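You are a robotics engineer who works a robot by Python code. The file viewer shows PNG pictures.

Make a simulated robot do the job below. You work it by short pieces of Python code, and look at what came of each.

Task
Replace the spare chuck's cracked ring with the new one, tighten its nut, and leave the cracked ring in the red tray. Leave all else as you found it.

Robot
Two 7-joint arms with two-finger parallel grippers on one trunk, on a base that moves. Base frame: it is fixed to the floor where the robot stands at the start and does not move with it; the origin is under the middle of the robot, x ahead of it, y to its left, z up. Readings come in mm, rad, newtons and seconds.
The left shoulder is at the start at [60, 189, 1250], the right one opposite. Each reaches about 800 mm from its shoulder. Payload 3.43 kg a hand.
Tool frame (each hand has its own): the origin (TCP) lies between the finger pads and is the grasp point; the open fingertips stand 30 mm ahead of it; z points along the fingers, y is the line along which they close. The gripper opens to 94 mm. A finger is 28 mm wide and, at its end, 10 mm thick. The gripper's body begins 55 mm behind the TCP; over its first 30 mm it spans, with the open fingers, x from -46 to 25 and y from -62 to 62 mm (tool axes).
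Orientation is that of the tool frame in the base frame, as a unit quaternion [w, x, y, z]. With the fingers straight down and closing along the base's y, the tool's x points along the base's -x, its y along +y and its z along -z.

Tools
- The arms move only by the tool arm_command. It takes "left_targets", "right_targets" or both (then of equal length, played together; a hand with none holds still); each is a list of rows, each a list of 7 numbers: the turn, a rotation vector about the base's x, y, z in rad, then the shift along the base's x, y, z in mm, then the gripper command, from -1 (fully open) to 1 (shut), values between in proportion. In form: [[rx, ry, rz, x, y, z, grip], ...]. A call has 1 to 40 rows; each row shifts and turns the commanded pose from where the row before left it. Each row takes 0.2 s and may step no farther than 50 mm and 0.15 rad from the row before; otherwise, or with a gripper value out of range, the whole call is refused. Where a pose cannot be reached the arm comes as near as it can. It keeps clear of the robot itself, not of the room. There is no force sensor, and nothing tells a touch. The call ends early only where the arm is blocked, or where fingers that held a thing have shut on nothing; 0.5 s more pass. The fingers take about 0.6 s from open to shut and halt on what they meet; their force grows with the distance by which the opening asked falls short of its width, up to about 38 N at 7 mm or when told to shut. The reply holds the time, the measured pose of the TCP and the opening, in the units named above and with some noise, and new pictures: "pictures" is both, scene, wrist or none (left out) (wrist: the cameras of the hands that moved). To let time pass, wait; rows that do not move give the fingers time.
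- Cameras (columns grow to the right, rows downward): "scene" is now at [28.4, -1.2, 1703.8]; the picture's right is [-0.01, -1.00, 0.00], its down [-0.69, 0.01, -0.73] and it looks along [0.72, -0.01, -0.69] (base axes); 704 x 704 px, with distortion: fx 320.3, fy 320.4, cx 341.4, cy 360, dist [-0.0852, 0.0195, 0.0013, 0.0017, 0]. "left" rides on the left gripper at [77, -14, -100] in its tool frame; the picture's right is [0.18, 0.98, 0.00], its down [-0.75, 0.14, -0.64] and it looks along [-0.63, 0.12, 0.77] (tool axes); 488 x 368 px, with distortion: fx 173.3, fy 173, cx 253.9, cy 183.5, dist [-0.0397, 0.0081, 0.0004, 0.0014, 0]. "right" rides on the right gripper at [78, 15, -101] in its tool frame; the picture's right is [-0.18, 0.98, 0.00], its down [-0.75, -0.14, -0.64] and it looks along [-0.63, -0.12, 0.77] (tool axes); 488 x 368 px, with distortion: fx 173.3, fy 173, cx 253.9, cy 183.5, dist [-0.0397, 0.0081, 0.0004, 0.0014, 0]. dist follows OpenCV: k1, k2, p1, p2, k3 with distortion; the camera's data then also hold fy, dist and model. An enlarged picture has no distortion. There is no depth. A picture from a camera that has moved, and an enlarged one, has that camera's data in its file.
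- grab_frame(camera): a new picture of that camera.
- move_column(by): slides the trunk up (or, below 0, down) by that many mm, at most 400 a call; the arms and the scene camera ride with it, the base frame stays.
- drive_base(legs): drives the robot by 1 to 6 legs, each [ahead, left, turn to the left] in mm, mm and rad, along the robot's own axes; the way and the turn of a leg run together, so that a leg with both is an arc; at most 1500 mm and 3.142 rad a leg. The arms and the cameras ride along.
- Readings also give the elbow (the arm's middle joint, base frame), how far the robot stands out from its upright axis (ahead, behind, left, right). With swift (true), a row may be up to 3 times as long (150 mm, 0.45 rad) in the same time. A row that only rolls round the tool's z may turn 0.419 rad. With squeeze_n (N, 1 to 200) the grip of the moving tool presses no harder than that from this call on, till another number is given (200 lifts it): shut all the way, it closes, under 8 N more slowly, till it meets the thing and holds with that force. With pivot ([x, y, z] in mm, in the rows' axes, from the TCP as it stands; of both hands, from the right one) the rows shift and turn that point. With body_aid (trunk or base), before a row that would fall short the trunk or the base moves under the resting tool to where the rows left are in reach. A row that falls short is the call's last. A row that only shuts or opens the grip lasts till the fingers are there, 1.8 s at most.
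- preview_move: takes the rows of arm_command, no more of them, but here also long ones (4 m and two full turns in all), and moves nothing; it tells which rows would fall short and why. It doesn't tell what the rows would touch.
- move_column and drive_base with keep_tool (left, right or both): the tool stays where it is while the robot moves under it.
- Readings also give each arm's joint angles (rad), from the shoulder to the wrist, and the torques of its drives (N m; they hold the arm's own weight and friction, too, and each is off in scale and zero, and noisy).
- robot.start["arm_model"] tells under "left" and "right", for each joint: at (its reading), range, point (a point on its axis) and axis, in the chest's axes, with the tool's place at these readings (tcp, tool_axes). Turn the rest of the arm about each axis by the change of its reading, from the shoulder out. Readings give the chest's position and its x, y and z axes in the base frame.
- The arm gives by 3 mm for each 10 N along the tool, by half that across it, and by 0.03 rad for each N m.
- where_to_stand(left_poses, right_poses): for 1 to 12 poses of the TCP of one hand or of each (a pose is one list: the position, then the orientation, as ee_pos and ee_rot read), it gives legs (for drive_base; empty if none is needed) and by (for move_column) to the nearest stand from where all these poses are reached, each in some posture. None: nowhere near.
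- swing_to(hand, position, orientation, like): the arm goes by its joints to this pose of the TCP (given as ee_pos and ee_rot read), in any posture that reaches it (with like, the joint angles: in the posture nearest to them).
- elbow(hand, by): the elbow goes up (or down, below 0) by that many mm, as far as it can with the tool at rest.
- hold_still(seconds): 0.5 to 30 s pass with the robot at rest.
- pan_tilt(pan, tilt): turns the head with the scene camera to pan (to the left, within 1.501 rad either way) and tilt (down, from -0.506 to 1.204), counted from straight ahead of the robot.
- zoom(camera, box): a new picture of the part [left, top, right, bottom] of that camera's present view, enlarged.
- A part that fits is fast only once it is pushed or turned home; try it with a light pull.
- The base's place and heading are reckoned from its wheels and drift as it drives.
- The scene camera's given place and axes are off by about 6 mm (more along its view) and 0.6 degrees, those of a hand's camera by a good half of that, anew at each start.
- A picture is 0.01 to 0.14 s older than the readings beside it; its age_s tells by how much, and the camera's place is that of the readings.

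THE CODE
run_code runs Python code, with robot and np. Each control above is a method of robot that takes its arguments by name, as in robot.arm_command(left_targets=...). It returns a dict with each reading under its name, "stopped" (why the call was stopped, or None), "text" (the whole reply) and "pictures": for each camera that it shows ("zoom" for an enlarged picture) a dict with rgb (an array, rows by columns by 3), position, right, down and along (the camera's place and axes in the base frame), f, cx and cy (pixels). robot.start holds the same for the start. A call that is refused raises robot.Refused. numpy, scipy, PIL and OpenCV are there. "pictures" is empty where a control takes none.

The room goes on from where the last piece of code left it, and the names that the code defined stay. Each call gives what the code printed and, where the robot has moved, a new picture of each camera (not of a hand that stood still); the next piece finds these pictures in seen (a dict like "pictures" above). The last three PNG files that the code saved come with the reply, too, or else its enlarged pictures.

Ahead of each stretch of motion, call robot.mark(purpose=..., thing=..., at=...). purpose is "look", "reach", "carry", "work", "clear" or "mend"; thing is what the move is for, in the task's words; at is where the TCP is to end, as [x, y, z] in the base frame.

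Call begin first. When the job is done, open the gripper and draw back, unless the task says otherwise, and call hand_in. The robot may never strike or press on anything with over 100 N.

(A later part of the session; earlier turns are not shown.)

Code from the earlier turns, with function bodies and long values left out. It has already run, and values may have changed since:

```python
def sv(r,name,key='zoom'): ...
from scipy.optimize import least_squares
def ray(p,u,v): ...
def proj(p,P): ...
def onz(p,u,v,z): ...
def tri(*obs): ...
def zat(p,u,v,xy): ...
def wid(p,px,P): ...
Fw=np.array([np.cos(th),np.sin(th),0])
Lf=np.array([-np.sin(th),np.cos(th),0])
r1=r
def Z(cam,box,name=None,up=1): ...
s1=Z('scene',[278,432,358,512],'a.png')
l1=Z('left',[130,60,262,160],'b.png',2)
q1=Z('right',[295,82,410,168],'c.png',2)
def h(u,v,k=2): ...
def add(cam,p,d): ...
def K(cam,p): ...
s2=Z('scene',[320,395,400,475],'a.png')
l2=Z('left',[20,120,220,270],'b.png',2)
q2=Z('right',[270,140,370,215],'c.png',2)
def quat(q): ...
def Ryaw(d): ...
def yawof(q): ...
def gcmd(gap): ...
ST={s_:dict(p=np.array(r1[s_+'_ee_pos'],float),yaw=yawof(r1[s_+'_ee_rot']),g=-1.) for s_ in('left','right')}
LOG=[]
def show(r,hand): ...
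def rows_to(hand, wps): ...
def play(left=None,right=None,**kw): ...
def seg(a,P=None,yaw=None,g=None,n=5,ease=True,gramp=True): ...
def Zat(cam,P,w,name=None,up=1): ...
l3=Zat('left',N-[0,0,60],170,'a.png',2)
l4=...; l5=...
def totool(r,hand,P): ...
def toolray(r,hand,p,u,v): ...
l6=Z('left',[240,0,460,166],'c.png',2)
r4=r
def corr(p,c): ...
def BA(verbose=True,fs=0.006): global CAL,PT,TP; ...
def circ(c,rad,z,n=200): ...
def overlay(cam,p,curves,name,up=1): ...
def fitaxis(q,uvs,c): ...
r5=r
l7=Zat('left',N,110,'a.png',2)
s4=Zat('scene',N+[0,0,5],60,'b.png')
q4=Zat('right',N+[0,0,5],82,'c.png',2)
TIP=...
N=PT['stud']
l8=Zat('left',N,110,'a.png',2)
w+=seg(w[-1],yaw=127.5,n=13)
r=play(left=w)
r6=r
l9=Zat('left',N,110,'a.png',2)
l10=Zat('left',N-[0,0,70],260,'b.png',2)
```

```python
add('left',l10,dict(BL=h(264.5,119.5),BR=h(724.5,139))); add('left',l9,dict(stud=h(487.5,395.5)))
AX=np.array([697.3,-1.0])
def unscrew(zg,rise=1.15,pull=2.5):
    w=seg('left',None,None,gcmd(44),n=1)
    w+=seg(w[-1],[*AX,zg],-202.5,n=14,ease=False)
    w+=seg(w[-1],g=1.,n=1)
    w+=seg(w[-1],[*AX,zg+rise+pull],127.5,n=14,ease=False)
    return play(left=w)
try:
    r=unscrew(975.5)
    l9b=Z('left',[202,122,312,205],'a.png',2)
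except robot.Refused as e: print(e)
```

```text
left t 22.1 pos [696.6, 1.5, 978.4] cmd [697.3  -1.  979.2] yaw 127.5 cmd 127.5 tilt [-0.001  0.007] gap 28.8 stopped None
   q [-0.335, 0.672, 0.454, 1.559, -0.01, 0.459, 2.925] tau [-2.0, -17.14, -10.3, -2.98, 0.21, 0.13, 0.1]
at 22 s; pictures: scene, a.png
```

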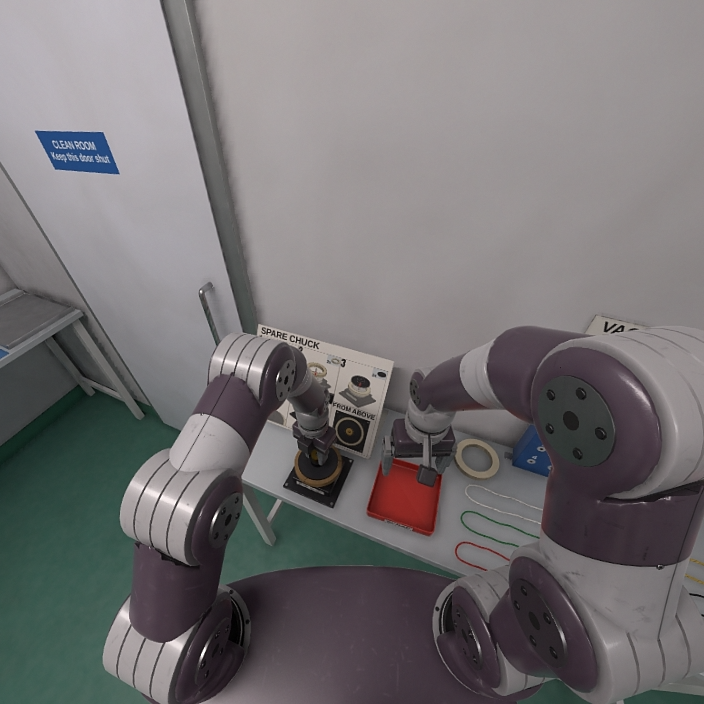

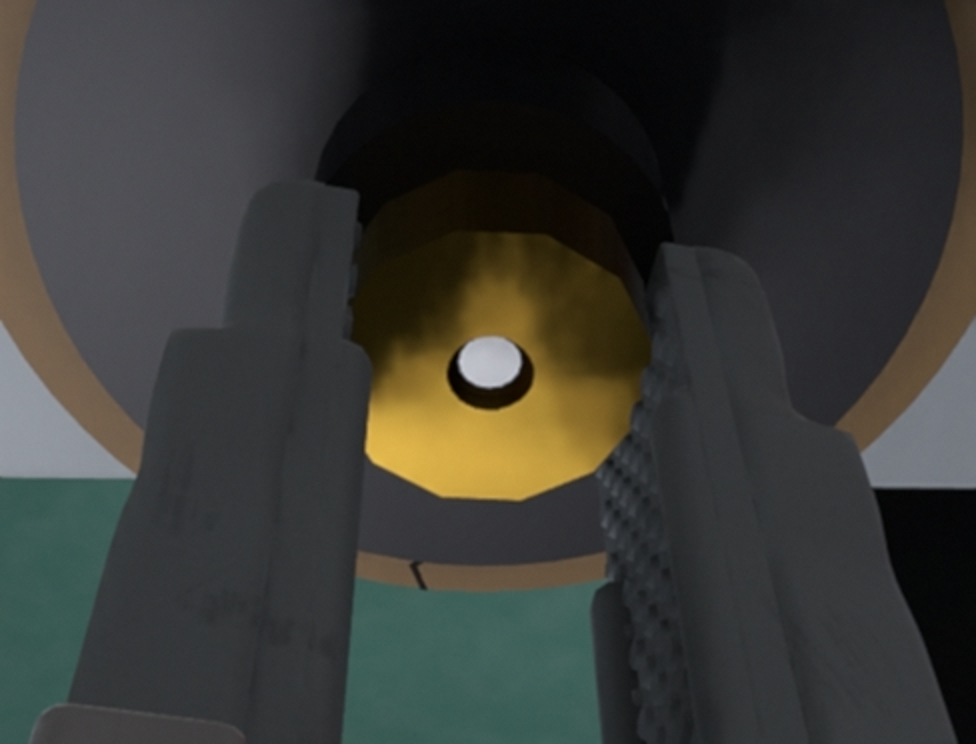

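```python
for x in LOG: print(x['clock'],x['robot x, y, heading'],x['chest position'],x['chest axes'][0],x['chest axes'][2],x['right_ee_pos'],x['trunk travel left (down, up)'])
print(l9b['position'],l9['position'])
print(onz(K('left',l9b),*h(490.5,362),N[2]),onz(K('left',l9),*h(487.5,395.5),N[2]),onz(K('left',l8),*h(471.5,375),N[2]),onz(K('left',l7),*h(495.5,363),N[2]))
s5=Zat('scene',N+[0,0,-30],90,'b.png')
q7=Zat('right',N+[0,0,5],82,'c.png',2)
print({n:proj(K('scene',s5),P)[0] for n,P in PT.items()})
```

```text
6.2 [258.6, 103.1, -0.352] [257.4, 103.8, 1250.2] [0.9375, -0.348, -0.0011] [0.001, -0.0005, 1.0] [508.9, -139.8, 1150.9] [-822.0, 168.0]
8.6 [258.6, 103.1, -0.352] [258.7, 102.4, 1249.5] [0.9375, -0.348, -0.0013] [0.0011, -0.0007, 1.0] [508.6, -139.8, 1151.0] [-822.0, 168.0]
9.8 [258.6, 103.1, -0.352] [258.9, 102.2, 1249.5] [0.9375, -0.348, -0.0015] [0.0013, -0.0009, 1.0] [508.8, -140.0, 1150.9] [-822.0, 168.0]
11.6 [258.5, 103.0, -0.352] [258.2, 102.6, 1249.5] [0.9375, -0.348, -0.0009] [0.0007, -0.0005, 1.0] [508.6, -139.9, 1150.9] [-822.0, 168.0]
14.9 [258.5, 103.1, -0.352] [260.3, 103.0, 1250.7] [0.9375, -0.3481, -0.0022] [0.0021, -0.0005, 1.0] [509.3, -139.5, 1150.8] [-822.0, 168.0]
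22.1 [258.5, 103.1, -0.352] [260.6, 103.1, 1251.1] [0.9375, -0.3481, -0.0024] [0.0024, -0.0005, 1.0] [509.3, -139.4, 1150.9] [-822.0, 168.0]
[ 754.6  -51.2 1077.6] [ 754.4  -51.6 1076.7]
[696.067  -0.173 956.019] [695.683  -0.234 956.019] [696.325  -0.61  956.019] [698.097  -2.277 956.019]
{'stud': array([351.627, 299.462]), 'FL': array([112.123, 533.615]), 'FR': array([459.364, 684.085]), 'BL': array([285.266, 222.755]), 'BR': array([605.749, 345.722]), 'cc': array([596.454, 121.513]), 'dot': array([685.18 , 269.689]), 'dot2': array([737.287,  52.045]), 'dot3': array([462.483, 187.643])}
at 22 s; pictures: b.png, c.png
```

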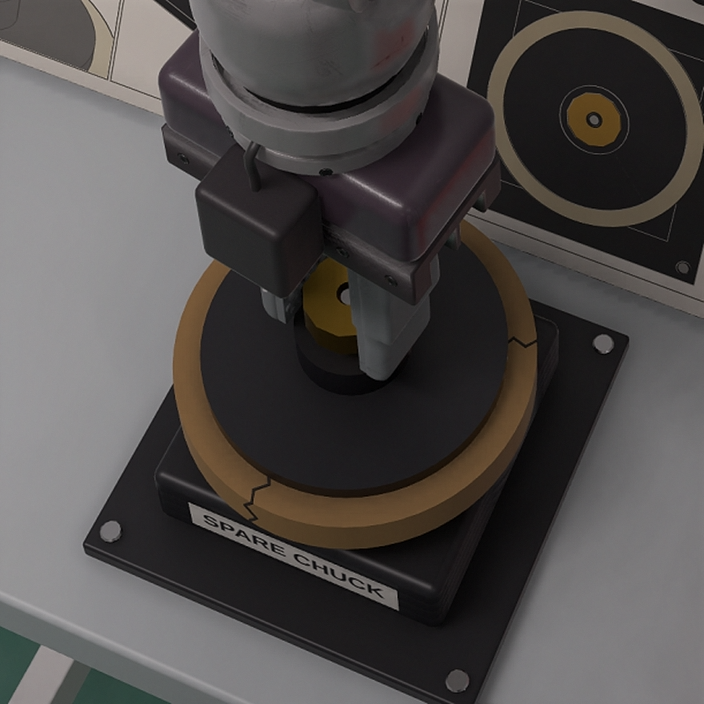

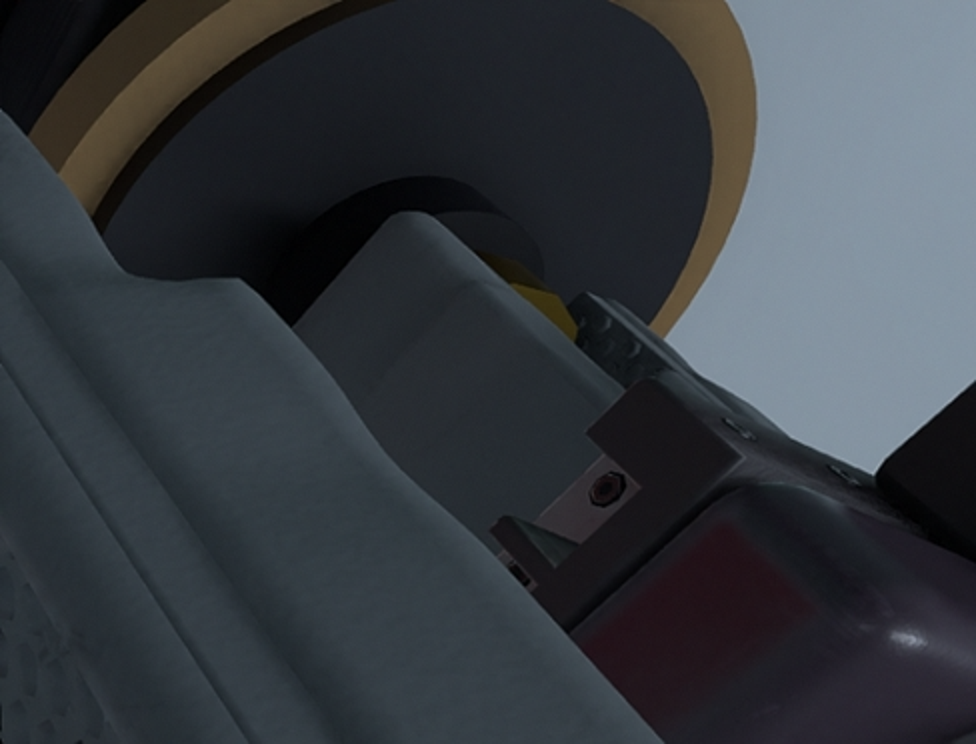

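```python
AX=np.array([696.8,-0.4])
r=unscrew(976.5,pull=3)
l9b=Z('left',[202,122,312,205],'a.png',2)
print(r['chest position'],onz(K('left',l9b),*h(490.5,362),N[2]))
```

```text
left t 29.4 pos [697.9, -1.4, 980.1] cmd [696.8  -0.4 980.6] yaw 127.8 cmd 127.5 tilt [-0.002 -0.004] gap 28.9 stopped None
   q [-0.333, 0.663, 0.464, 1.552, 0.0, 0.459, 2.918] tau [-1.82, -14.63, -7.11, 0.34, 0.32, 1.53, 0.1]
[261.4, 103.0, 1251.2] [698.371  -2.913 956.019]
at 29 s; pictures: scene, a.png
```

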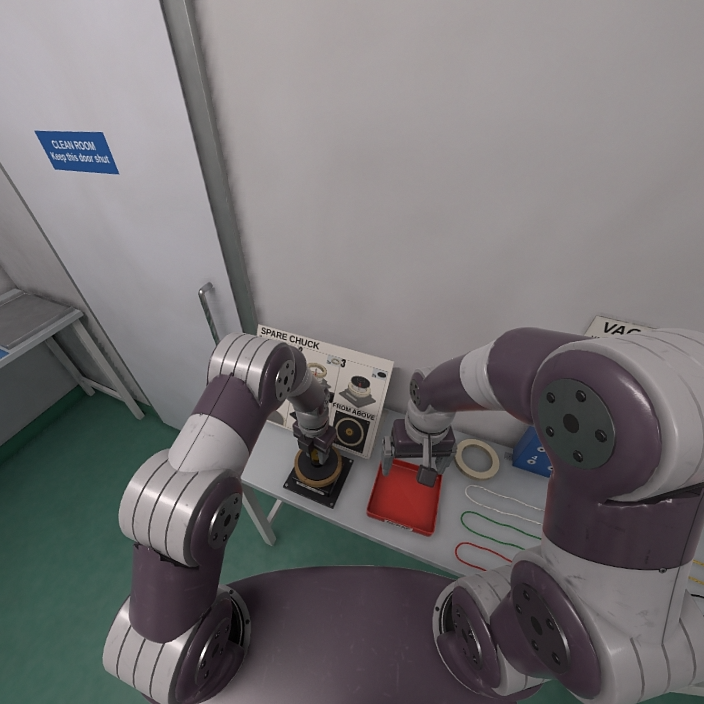

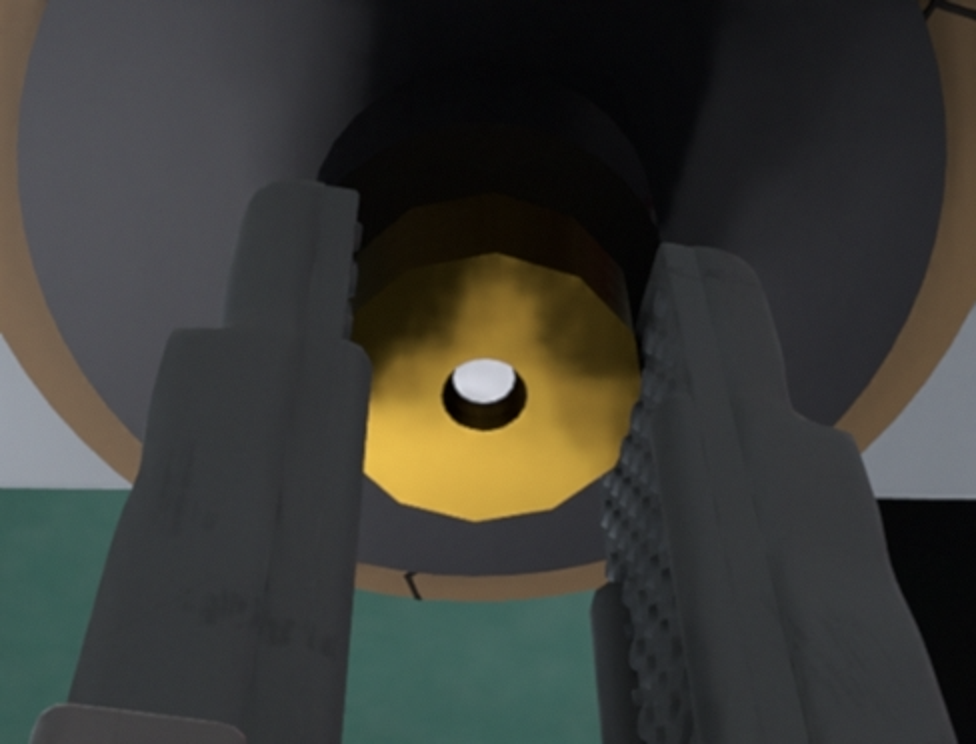

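```python
from scipy.ndimage import map_coordinates, gaussian_filter
def toolcam(r,hand,p):
    q=K(hand,p); Ri=quat(r[hand+'_ee_rot']).inv(); q=dict(q)
    q['position']=Ri.apply(q['position']-np.array(r[hand+'_ee_pos']))
    for k in('right','down','along'): q[k]=Ri.apply(q[k])
    return q
for rd,p in [(r1,l1),(LOG[0],l3),(r4,l4),(r5,l7),(LOG[3],l8),(r6,l9),(r,l9b)]:
    q=toolcam(rd,'left',p); print(q['position'],q['along'],q['right'])
def edgefit(views,model,x0,rng=(10,6,3,2),prior=None,thr=1.0):
    # views: list of (camera dict, mask function or None); model(x)-> pts, pts moved along tangent
    ims=[gaussian_filter(255*(v[0]['rgb']/255.)**.6,(1,1,0)) for v in views]; x=np.array(x0,float)
    for R in rng:
        P,P2=model(x); data=[]
        for (q,mk),im in zip(views,ims):
            uv=proj(q,P); t=proj(q,P2)-uv; t/=np.linalg.norm(t,axis=1)[:,None]; n=np.stack([-t[:,1],t[:,0]],1)
            ss=np.arange(-R-1,R+1.01,.25); S=uv[:,None]+ss[None,:,None]*n[:,None]
            val=np.stack([map_coordinates(im[...,c],[S[...,1],S[...,0]],order=3,mode='nearest') for c in range(3)],-1)
            g=np.linalg.norm(val[:,8:]-val[:,:-8],axis=-1)/2; k=g.argmax(1); off=ss[4:-4][k]
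            ok=(g.max(1)>thr)&(k>0)&(k<g.shape[1]-1)&(uv[:,0]>2)&(uv[:,1]>2)&(uv[:,0]<im.shape[1]-3)&(uv[:,1]<im.shape[0]-3)
            if mk is not None: ok&=mk(P,uv)
            data.append((q,ok,uv+off[:,None]*n,n))
        def res(y):
            Py=model(y)[0]; out=[((proj(q,Py)-tg)*n).sum(1)[ok] for q,ok,tg,n in data]
            if prior: out.append(np.array(prior(y)))
            return np.concatenate(out)
        s=least_squares(res,x,loss='cauchy',f_scale=max(.5,R/6)); x=s.x
    return x,float(np.median(np.abs(s.fun))),len(s.fun)
def nutmodel(x,R=16.0,rh=4.15):
    P=[];T=[]
    for i in range(12):
        a0,a1=np.radians(x[3]+30*i-15),np.radians(x[3]+30*i+15)
        A=R*np.array([np.cos(a0),np.sin(a0),0]);B=R*np.array([np.cos(a1),np.sin(a1),0])
        for t in np.linspace(.12,.88,6): P.append(A+(B-A)*t);T.append((B-A)*.02)
    for a in np.linspace(0,2*np.pi,24,endpoint=False):
        P.append(rh*np.array([np.cos(a),np.sin(a),0]));T.append(.1*np.array([-np.sin(a),np.cos(a),0]))
    P=np.array(P)+x[:3]; return P,P+np.array(T)
qs=[toolcam(rd,'left',p) for rd,p in [(r1,l1),(LOG[0],l3),(r4,l4),(r5,l7),(LOG[3],l8),(r6,l9),(r,l9b)]]
MOUNT={'left':{k:np.mean([q[k] for q in qs],0) for k in('position','right','down','along')}}
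def TC(hand,p):
    q=K(hand,p); q.update(MOUNT[hand]); return q
def nutinhand(p,z0=20,closed=True):
    q=TC('left',p); best=None
    mk=(lambda P,uv:np.abs(P[:,1])<12.5) if closed else None
    for a in(-10,0,10):
      for dx in (-2,0,2):
        x,m,n=edgefit([(q,mk)],nutmodel,[dx,0,z0,a],rng=(8,4,2))
        sc=n/(m+.3)
        if best is None or sc>best[0]: best=(sc,x,m,n)
    x=best[1]; x[3]=(x[3]+15)%30-15; return x,round(best[2],2),best[3]
for p in (l7,l8,l9,l9b): print(nutinhand(p))
```

```text
[  84.978  -16.423 -106.057] [-0.634  0.115  0.764] [0.182 0.983 0.003]
[  82.317  -17.192 -108.393] [-0.636  0.115  0.763] [0.181 0.983 0.003]
[  82.993  -18.442 -107.371] [-0.635  0.113  0.764] [0.18  0.984 0.004]
[  82.233  -16.346 -104.819] [-0.636  0.115  0.763] [0.18  0.984 0.002]
[  81.535  -19.168 -105.537] [-0.636  0.116  0.763] [0.181 0.983 0.002]
[  82.276  -15.758 -106.872] [-0.635  0.111  0.765] [0.179 0.984 0.006]
[  84.019  -16.442 -104.928] [-0.636  0.11   0.764] [0.179 0.984 0.008]
(array([ 0.59 , -0.036, 19.105, -8.121]), 0.06, 66)
(array([ 2.273, -0.141, 16.585, -8.752]), 0.11, 65)
(array([  0.805,   0.042,  18.247, -11.247]), 0.07, 60)
(array([-1.17 ,  0.032, 19.012,  7.84 ]), 0.18, 65)
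at 29 s; pictures: none, as the robot has not moved
```

```python
tips=[(l5,54.8,1,-1,h(188,350)),(l5,54.8,1,1,h(805,455)),(l5,54.8,-1,1,h(724,683)),(l7,47.9,1,-1,h(268,157)),(l7,47.9,1,1,h(762,243)),(l7,47.9,-1,1,h(689,465)),(l3,72.2,1,-1,h(193,377)),(l3,72.2,1,1,h(661,456)),(l9b,28.9,1,-1,h(358,191)),(l9b,28.9,1,1,h(663,243))]
for p,g,sx,sy,uv in tips: print(g,onz(TC('left',p),*uv,30))
def windback(zg,yaw,n=14):
    w=seg('left',None,None,gcmd(44),n=1)
    w+=seg(w[-1],[*AX,zg],yaw,n=n,ease=False)
    r=play(left=w); p=Z('left',[202,122,312,205],'b.png',2); x=nutinhand(p,closed=False); print('nut in hand',x); return r,x[0],p
r,x,p=windback(977.5,-180.3)
print('nut world',np.array(r['left_ee_pos'])+quat(r['left_ee_rot']).apply(x[:3]))
```

```text
54.8 [ 12.681 -28.121  30.   ]
54.8 [12.567 28.424 30.   ]
54.8 [-14.112  28.584  30.   ]
47.9 [ 12.801 -24.673  30.   ]
47.9 [12.496 25.05  30.   ]
47.9 [-16.043  25.471  30.   ]
72.2 [ 12.752 -36.704  30.   ]
72.2 [12.717 37.072 30.   ]
28.9 [ 12.819 -15.083  30.   ]
28.9 [12.751 15.585 30.   ]
left t 33.0 pos [695.8, -0.5, 978.5] cmd [696.8  -0.4 977.5] yaw 179.5 cmd -180.3 tilt [-0.004  0.004] gap 43.9 stopped None
   q [-0.335, 0.686, 0.438, 1.562, -0.003, 0.459, -2.457] tau [-0.32, -14.04, -8.3, -2.05, -0.03, -0.02, 0.1]
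nut in hand (array([ 1.441,  0.549, 18.134,  0.813]), 0.03, 96)
nut world [697.164  -0.987 960.358]
at 33 s; pictures: scene, left, b.png
```

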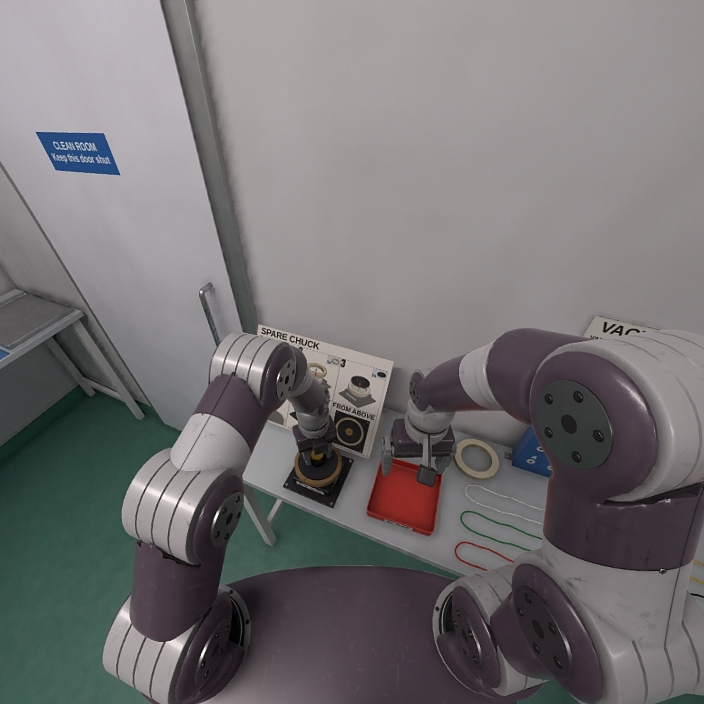

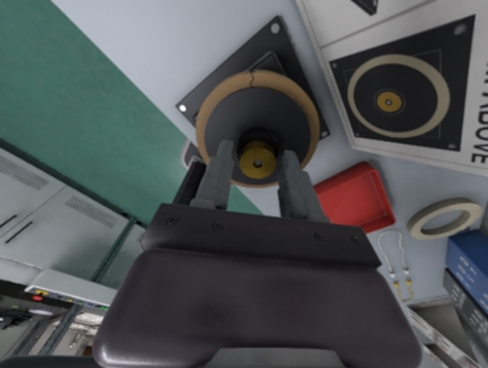

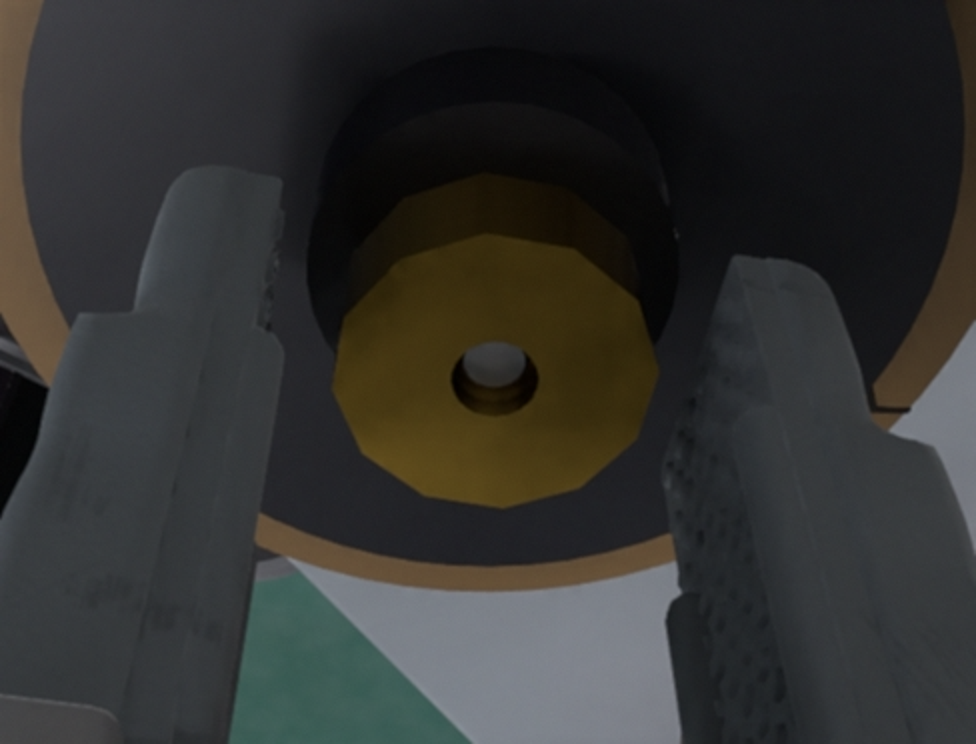

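```python
def stroke(x,zend,yaw=127.5,n=14,gain=.8):
    d=Ryaw(ST['left']['yaw']).apply([x[0]+.3,x[1],0])*gain
    w=seg('left',ST['left']['p']+d,None,gcmd(38),n=1)
    w+=seg(w[-1],g=1.,n=1); w+=seg(w[-1],n=1)
    w+=seg(w[-1],[*AX,zend],yaw,n=n,ease=False)
    r=play(left=w); p=Z('left',[202,122,312,205],'a.png',2); x=nutinhand(p); print('nut in hand',x)
    print('nut world',np.array(r['left_ee_pos'])+quat(r['left_ee_rot']).apply(x[0][:3]))
    return r,x[0],p
AX=np.array([697.0,-0.7])
r,x,p=stroke(x,982.5)
```

```text
left t 37.1 pos [697.0, -1.4, 980.0] cmd [697.   -0.7 982.5] yaw 127.5 cmd 127.5 tilt [0.001 0.002] gap 28.7 stopped None
   q [-0.335, 0.656, 0.475, 1.55, -0.009, 0.457, 2.923] tau [-1.48, -18.18, -11.09, -2.6, 0.36, 0.93, 0.08]
nut in hand (array([ 0.621,  0.007, 18.163, -7.616]), 0.04, 64)
nut world [697.389  -1.864 961.836]
at 37 s; pictures: scene, left, a.png
```

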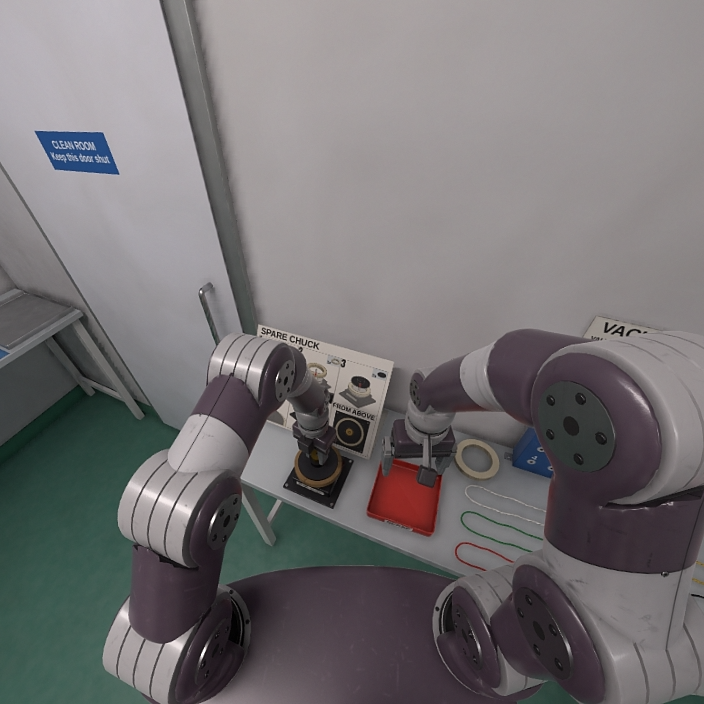

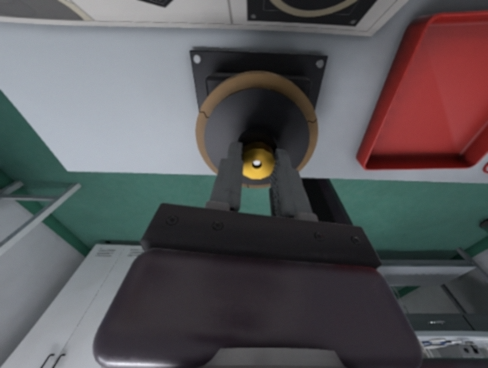

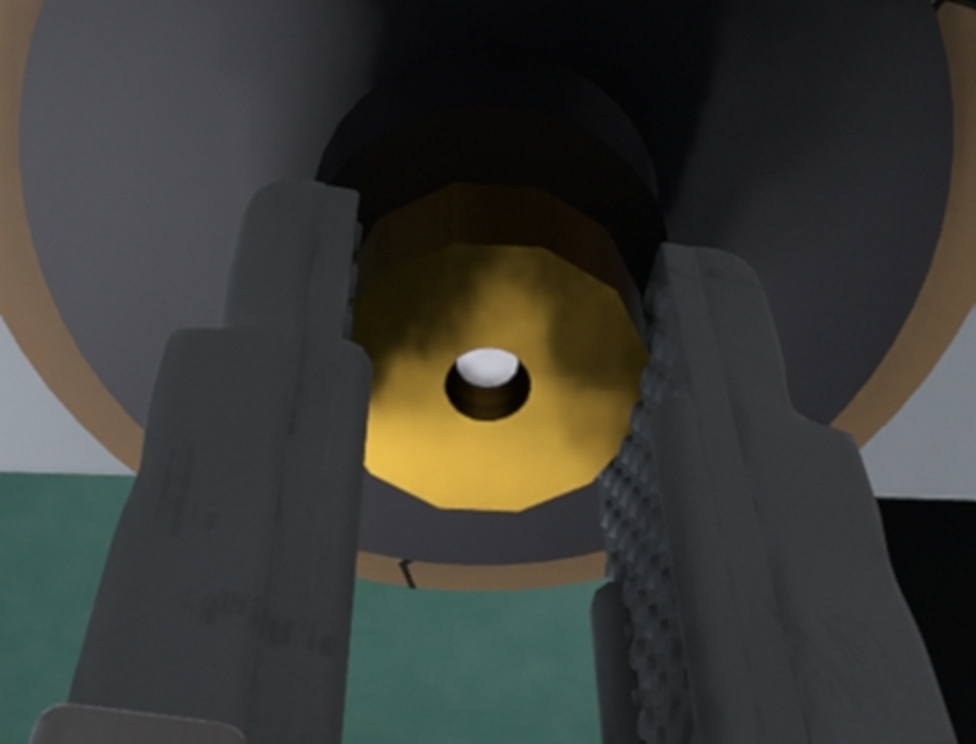

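```python
def circmodel(R,n=90):
    a=np.linspace(0,2*np.pi,n,endpoint=False); U=np.stack([np.cos(a),np.sin(a),0*a],1); T=np.stack([-np.sin(a),np.cos(a),0*a],1)
    def m(x):
        P=np.array(x[:3])+(R if R else x[3])*U; return P,P+.2*T
    return m
def rise(x,guess):
    p=Z('left',[172,62,342,190]); q=TC('left',p)
    y,m,n=edgefit([(q,lambda P,uv:P[:,0]>-25)],circmodel(54.),[x[0],x[1],x[2]+guess],rng=(7,4,2))
    print('plate in hand',y,m,n,'nut top above plate %.1f'%(y[2]-x[2])); return y[2]-x[2]
d=rise(x,34.5)
TURNS=315+330+330+307.8
r,x,p=windback(979.0,-202.5)
r,x,p=stroke(x,984.0); TURNS+=330
d=rise(x,d+1.15)
```

```text
plate in hand [-1.492  0.344 56.776] 0.029912480971977722 54 nut top above plate 38.6
left t 40.7 pos [695.5, -1.8, 982.0] cmd [697.   -0.7 979. ] yaw 157.3 cmd -202.5 tilt [-0.001  0.006] gap 43.7 stopped None
   q [-0.337, 0.682, 0.433, 1.566, -0.007, 0.464, -2.84] tau [-0.55, -13.54, -8.43, -2.17, 0.08, 0.03, 0.1]
nut in hand (array([ 0.81 , -0.835, 20.84 , -6.012]), 0.05, 96)
left t 45.0 pos [696.5, -0.2, 987.4] cmd [697.   -0.7 984. ] yaw 127.5 cmd 127.5 tilt [0. 0.] gap 30.7 stopped None
   q [-0.333, 0.649, 0.466, 1.552, -0.002, 0.473, 2.916] tau [-0.68, -13.5, -8.53, -2.16, 0.08, 0.23, 0.1]
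nut in hand (array([ 0.522,  0.048, 20.581, -7.107]), 0.02, 66)
nut world [696.78   -0.643 966.819]
plate in hand [-1.275 -0.383 64.368] 0.05198502111709723 57 nut top above plate 43.8
at 45 s; pictures: scene, left, b.png, a.png
```

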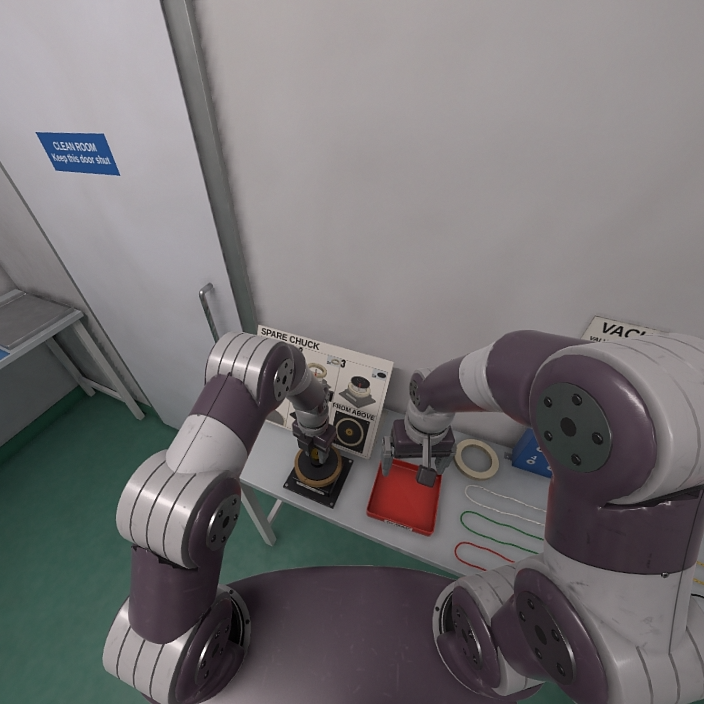

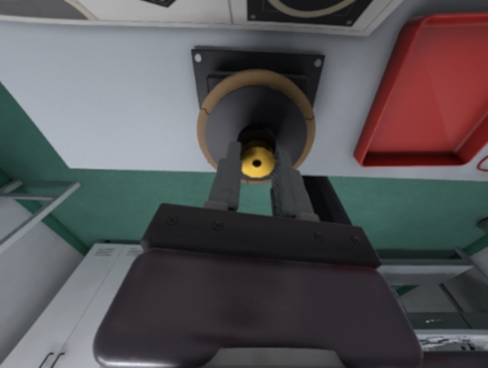

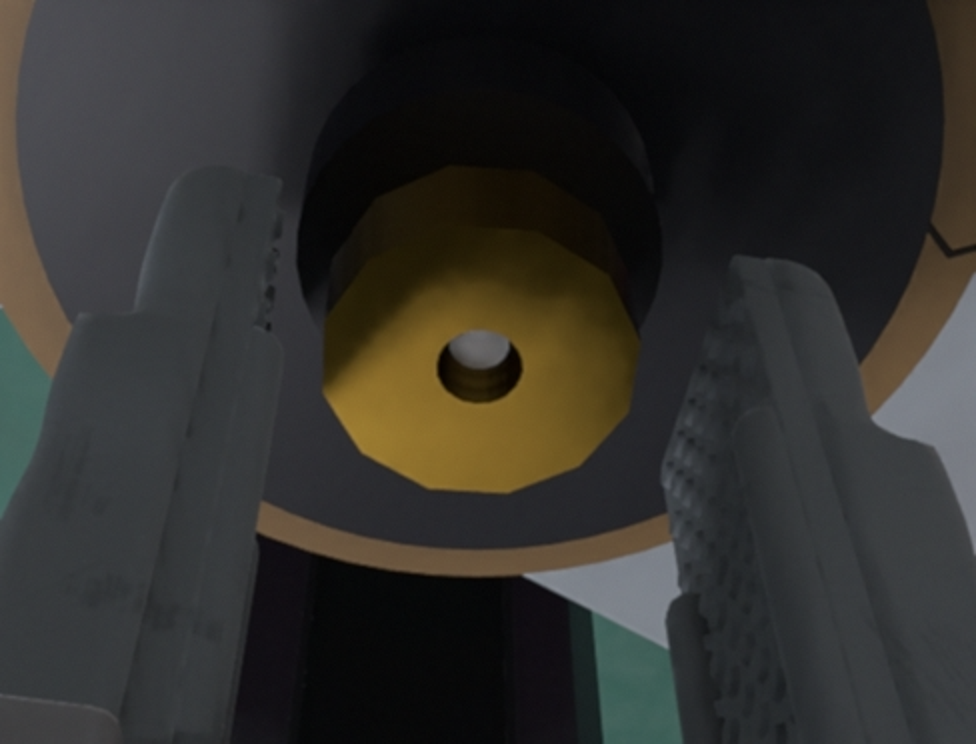

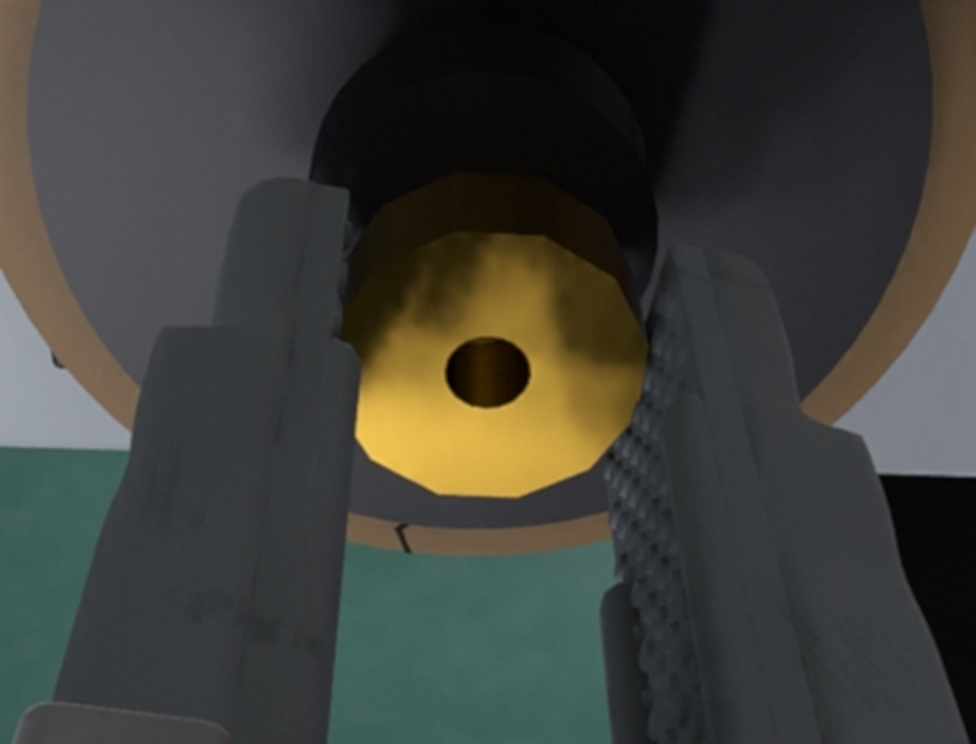

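```python
xn=x.copy(); q=TC('left',p)
for uv in [h(452,175),h(534,176)]:
    zs_=np.arange(28,40,.1); e=[abs(np.linalg.norm(onz(q,*uv,z)[:2]-xn[:2])-16) for z in zs_]; print('nut bottom z',zs_[np.argmin(e)])
PS=np.array([.002]*3+[.7]*3)
add('scene',s1,dict(pFR=(486.5,661),pFL=(53,471),pBR=(664,239)))
add('left',l1,dict(pFR=h(326,47),pFL=h(826,389)))
add('right',q1,dict(pFR=h(319,83),pFL=h(839,231),pBR=h(80,601)))
add('left',l3,dict(pFL=h(414,5),pFR=h(195,411)))
add('left',l4,dict(pFL=h(177,321),pBR=h(785,346)))
add('scene',s2,dict(cardc=(435,563))); add('left',l2,dict(cardc=h(561,47))); add('right',q2,dict(cardc=h(161,151))); add('left',l3,dict(cardc=h(499,662))); add('left',l6,dict(cardc=h(474,566)))
s=BA(); N=PT['stud']; print({k:PT[k] for k in ('pFR','pFL','pBR','cardc')})
print('plate bottom',zat(K('scene',s1),486,668,PT['pFR']),zat(K('scene',s1),56,482,PT['pFL']))
NS=N+(-10)*Fw+170*Lf
ST['left']['p']=np.array([696.8,-0.6,987.0])
robot.mark(purpose='carry',thing="spare chuck's nut (set aside on the bench)",at=[float(NS[0]),float(NS[1]),884.])
w=seg('left',[696.8,-0.6,1006],n=3)
r=play(left=w)
p=Z('left',[202,122,312,205],'a.png',2); print(nutinhand(p))
s6=Zat('scene',N,60,'b.png'); q8=Zat('right',N,82,'c.png',2)
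```

```text
nut bottom z 31.900000000000055
nut bottom z 32.20000000000006
cost 45.290767633124574 max px 0.9544236229667149 tip mm 0.6364856839746059
scene [-8.298  2.948  5.552 -0.645  4.022  2.638  3.136] +- [2.659 2.468 2.491 1.783 2.139 3.906 4.533]
left [-3.816 -4.123  3.48  -1.115 -1.452 -8.427  2.029] +- [1.829 1.867 1.988 0.478 0.653 1.068 2.987]
right [-1.492 -8.079 -0.554 -0.156  0.084  3.815  5.479] +- [2.153 2.298 2.157 0.821 0.857 1.822 4.513]
chuck [697.165  -2.053 955.946 858.168  67.114  -0.774  13.537   0.759  -0.076] +- [0.237 0.201 0.78  0.997 0.228 0.002 0.201 0.195 0.665]
{'pFR': array([592.314,  -4.094, 853.046]), 'pFL': array([696.183, 102.854, 855.28 ]), 'pBR': array([ 698.377, -107.302,  855.389]), 'cardc': array([ 683.585, -150.03 ,  853.889])}
plate bottom [592.426  -3.738 849.579] [696.18  102.966 849.182]
left t 45.9 pos [695.6, -0.5, 1006.4] cmd [ 696.8   -0.6 1006. ] yaw 127.5 cmd 127.5 tilt [0. 0.] gap 30.7 stopped None
   q [-0.335, 0.602, 0.454, 1.578, 0.0, 0.508, 2.915] tau [-0.44, -13.87, -8.64, -2.26, 0.0, 0.06, 0.05]
(array([ 0.465,  0.068, 20.686, -7.095]), 0.16, 65)
at 46 s; pictures: scene, left, a.png, b.png, c.png
```

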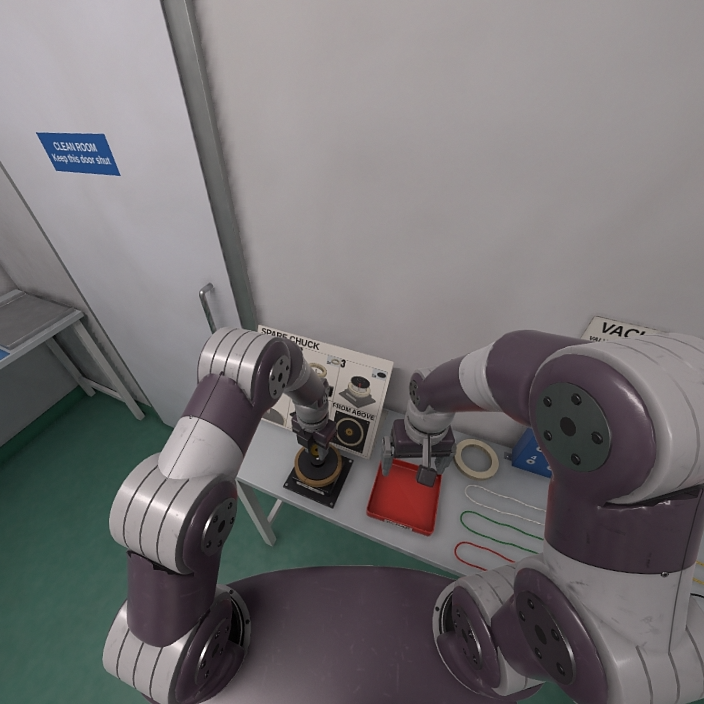

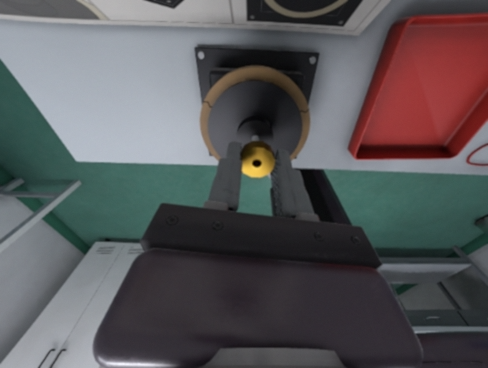

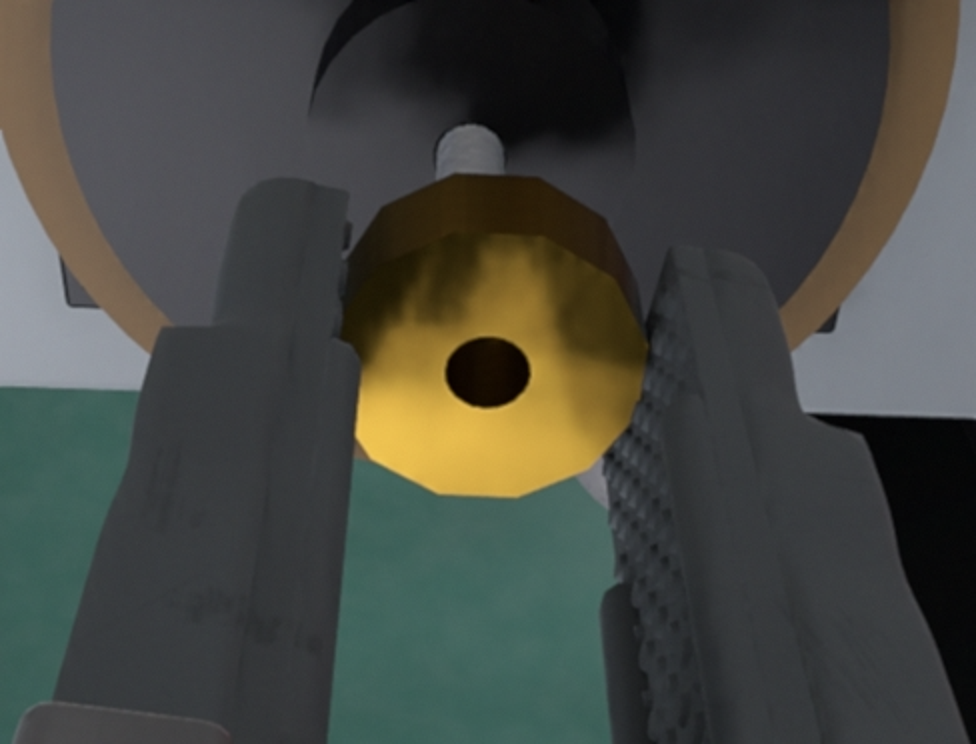

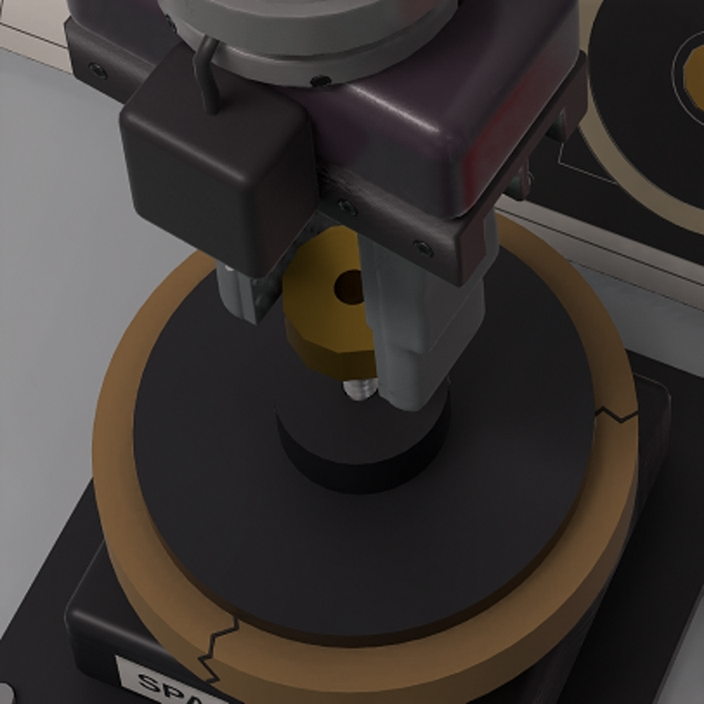

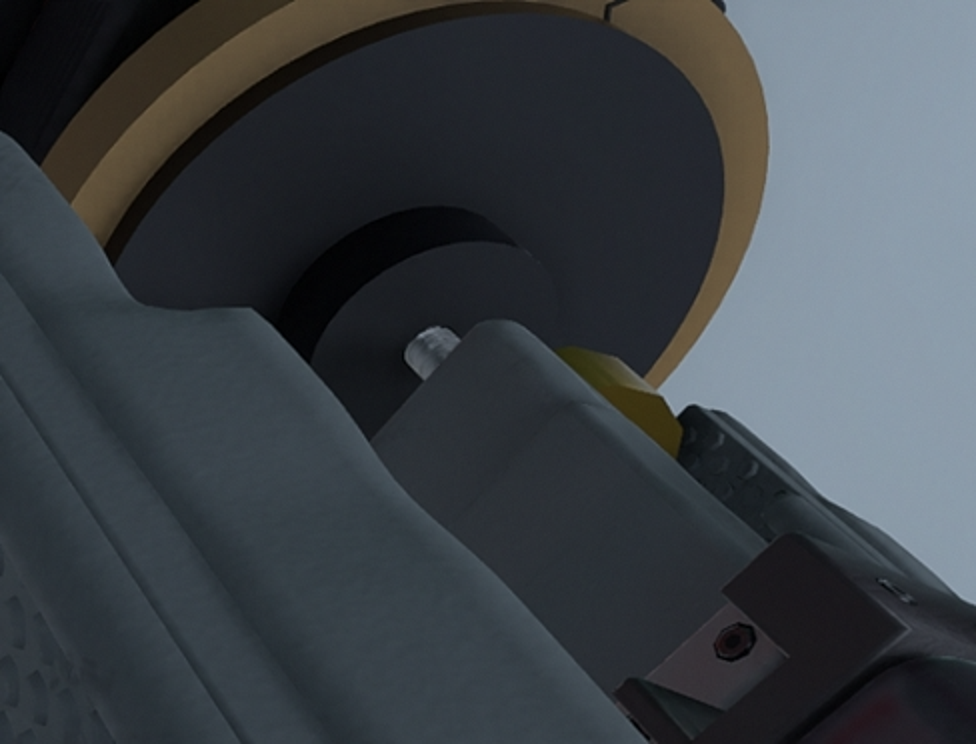

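```python
REFNUT=dict(p=p,wide=Z('left',[172,32,342,160]),r=r,x=xn)
from scipy.interpolate import BSpline
def curve(hand,pts,yaw=None,g=None,n=10,yspan=(0,1),gspan=(0,1),start=None):
    a=start or (ST[hand]['p'],ST[hand]['yaw'],ST[hand]['g'])
    C=np.array([a[0]]+[np.array(q_,float) for q_ in pts]); k=min(2,len(C)-1)
    kn=np.r_[[0]*k,np.linspace(0,1,len(C)-k+1),[1]*k]; X=BSpline(kn,C,k)(np.linspace(0,1,400))
    L=np.r_[0,np.cumsum(np.linalg.norm(np.diff(X,axis=0),axis=1))]
    yaw=a[1] if yaw is None else yaw; g=a[2] if g is None else g; out=[]
    for i in range(1,n+1):
        t=i/n; e=.25*t+.75*t*t*(3-2*t)
        P=np.array([np.interp(e*L[-1],L,X[:,j]) for j in range(3)])
        fy=np.clip((t-yspan[0])/(yspan[1]-yspan[0]),0,1); fg=np.clip((t-gspan[0])/(gspan[1]-gspan[0]),0,1)
        out.append((P,a[1]+(yaw-a[1])*fy,a[2]+(g-a[2])*fg))
    return out
def xyz(P,z): return np.array([P[0],P[1],z],float)
w=curve('left',[xyz(NS,1000),xyz(NS,882)],n=11)
print(robot.preview_move(left_targets=rows_to('left',w))['text'])
r=play(left=w)
p=Z('left',[202,122,312,205],'a.png',2); print(nutinhand(p))
s7=Zat('scene',xyz(NS,860),60,'b.png'); q9=Zat('right',xyz(NS,860),82,'c.png',2)
```

```text
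every row is in reach
left t 48.5 pos [807.5, 127.3, 886.4] cmd [808.2 127.1 882. ] yaw 127.5 cmd 127.5 tilt [0.001 0.002] gap 30.7 stopped None
   q [0.054, 1.023, 0.433, 1.234, -0.005, 0.45, 2.531] tau [-1.49, -11.67, -6.18, -1.28, 0.36, -0.09, 0.04]
(array([ 0.562,  0.04 , 20.464, -7.259]), 0.11, 64)
at 49 s; pictures: scene, left, a.png, b.png, c.png
```

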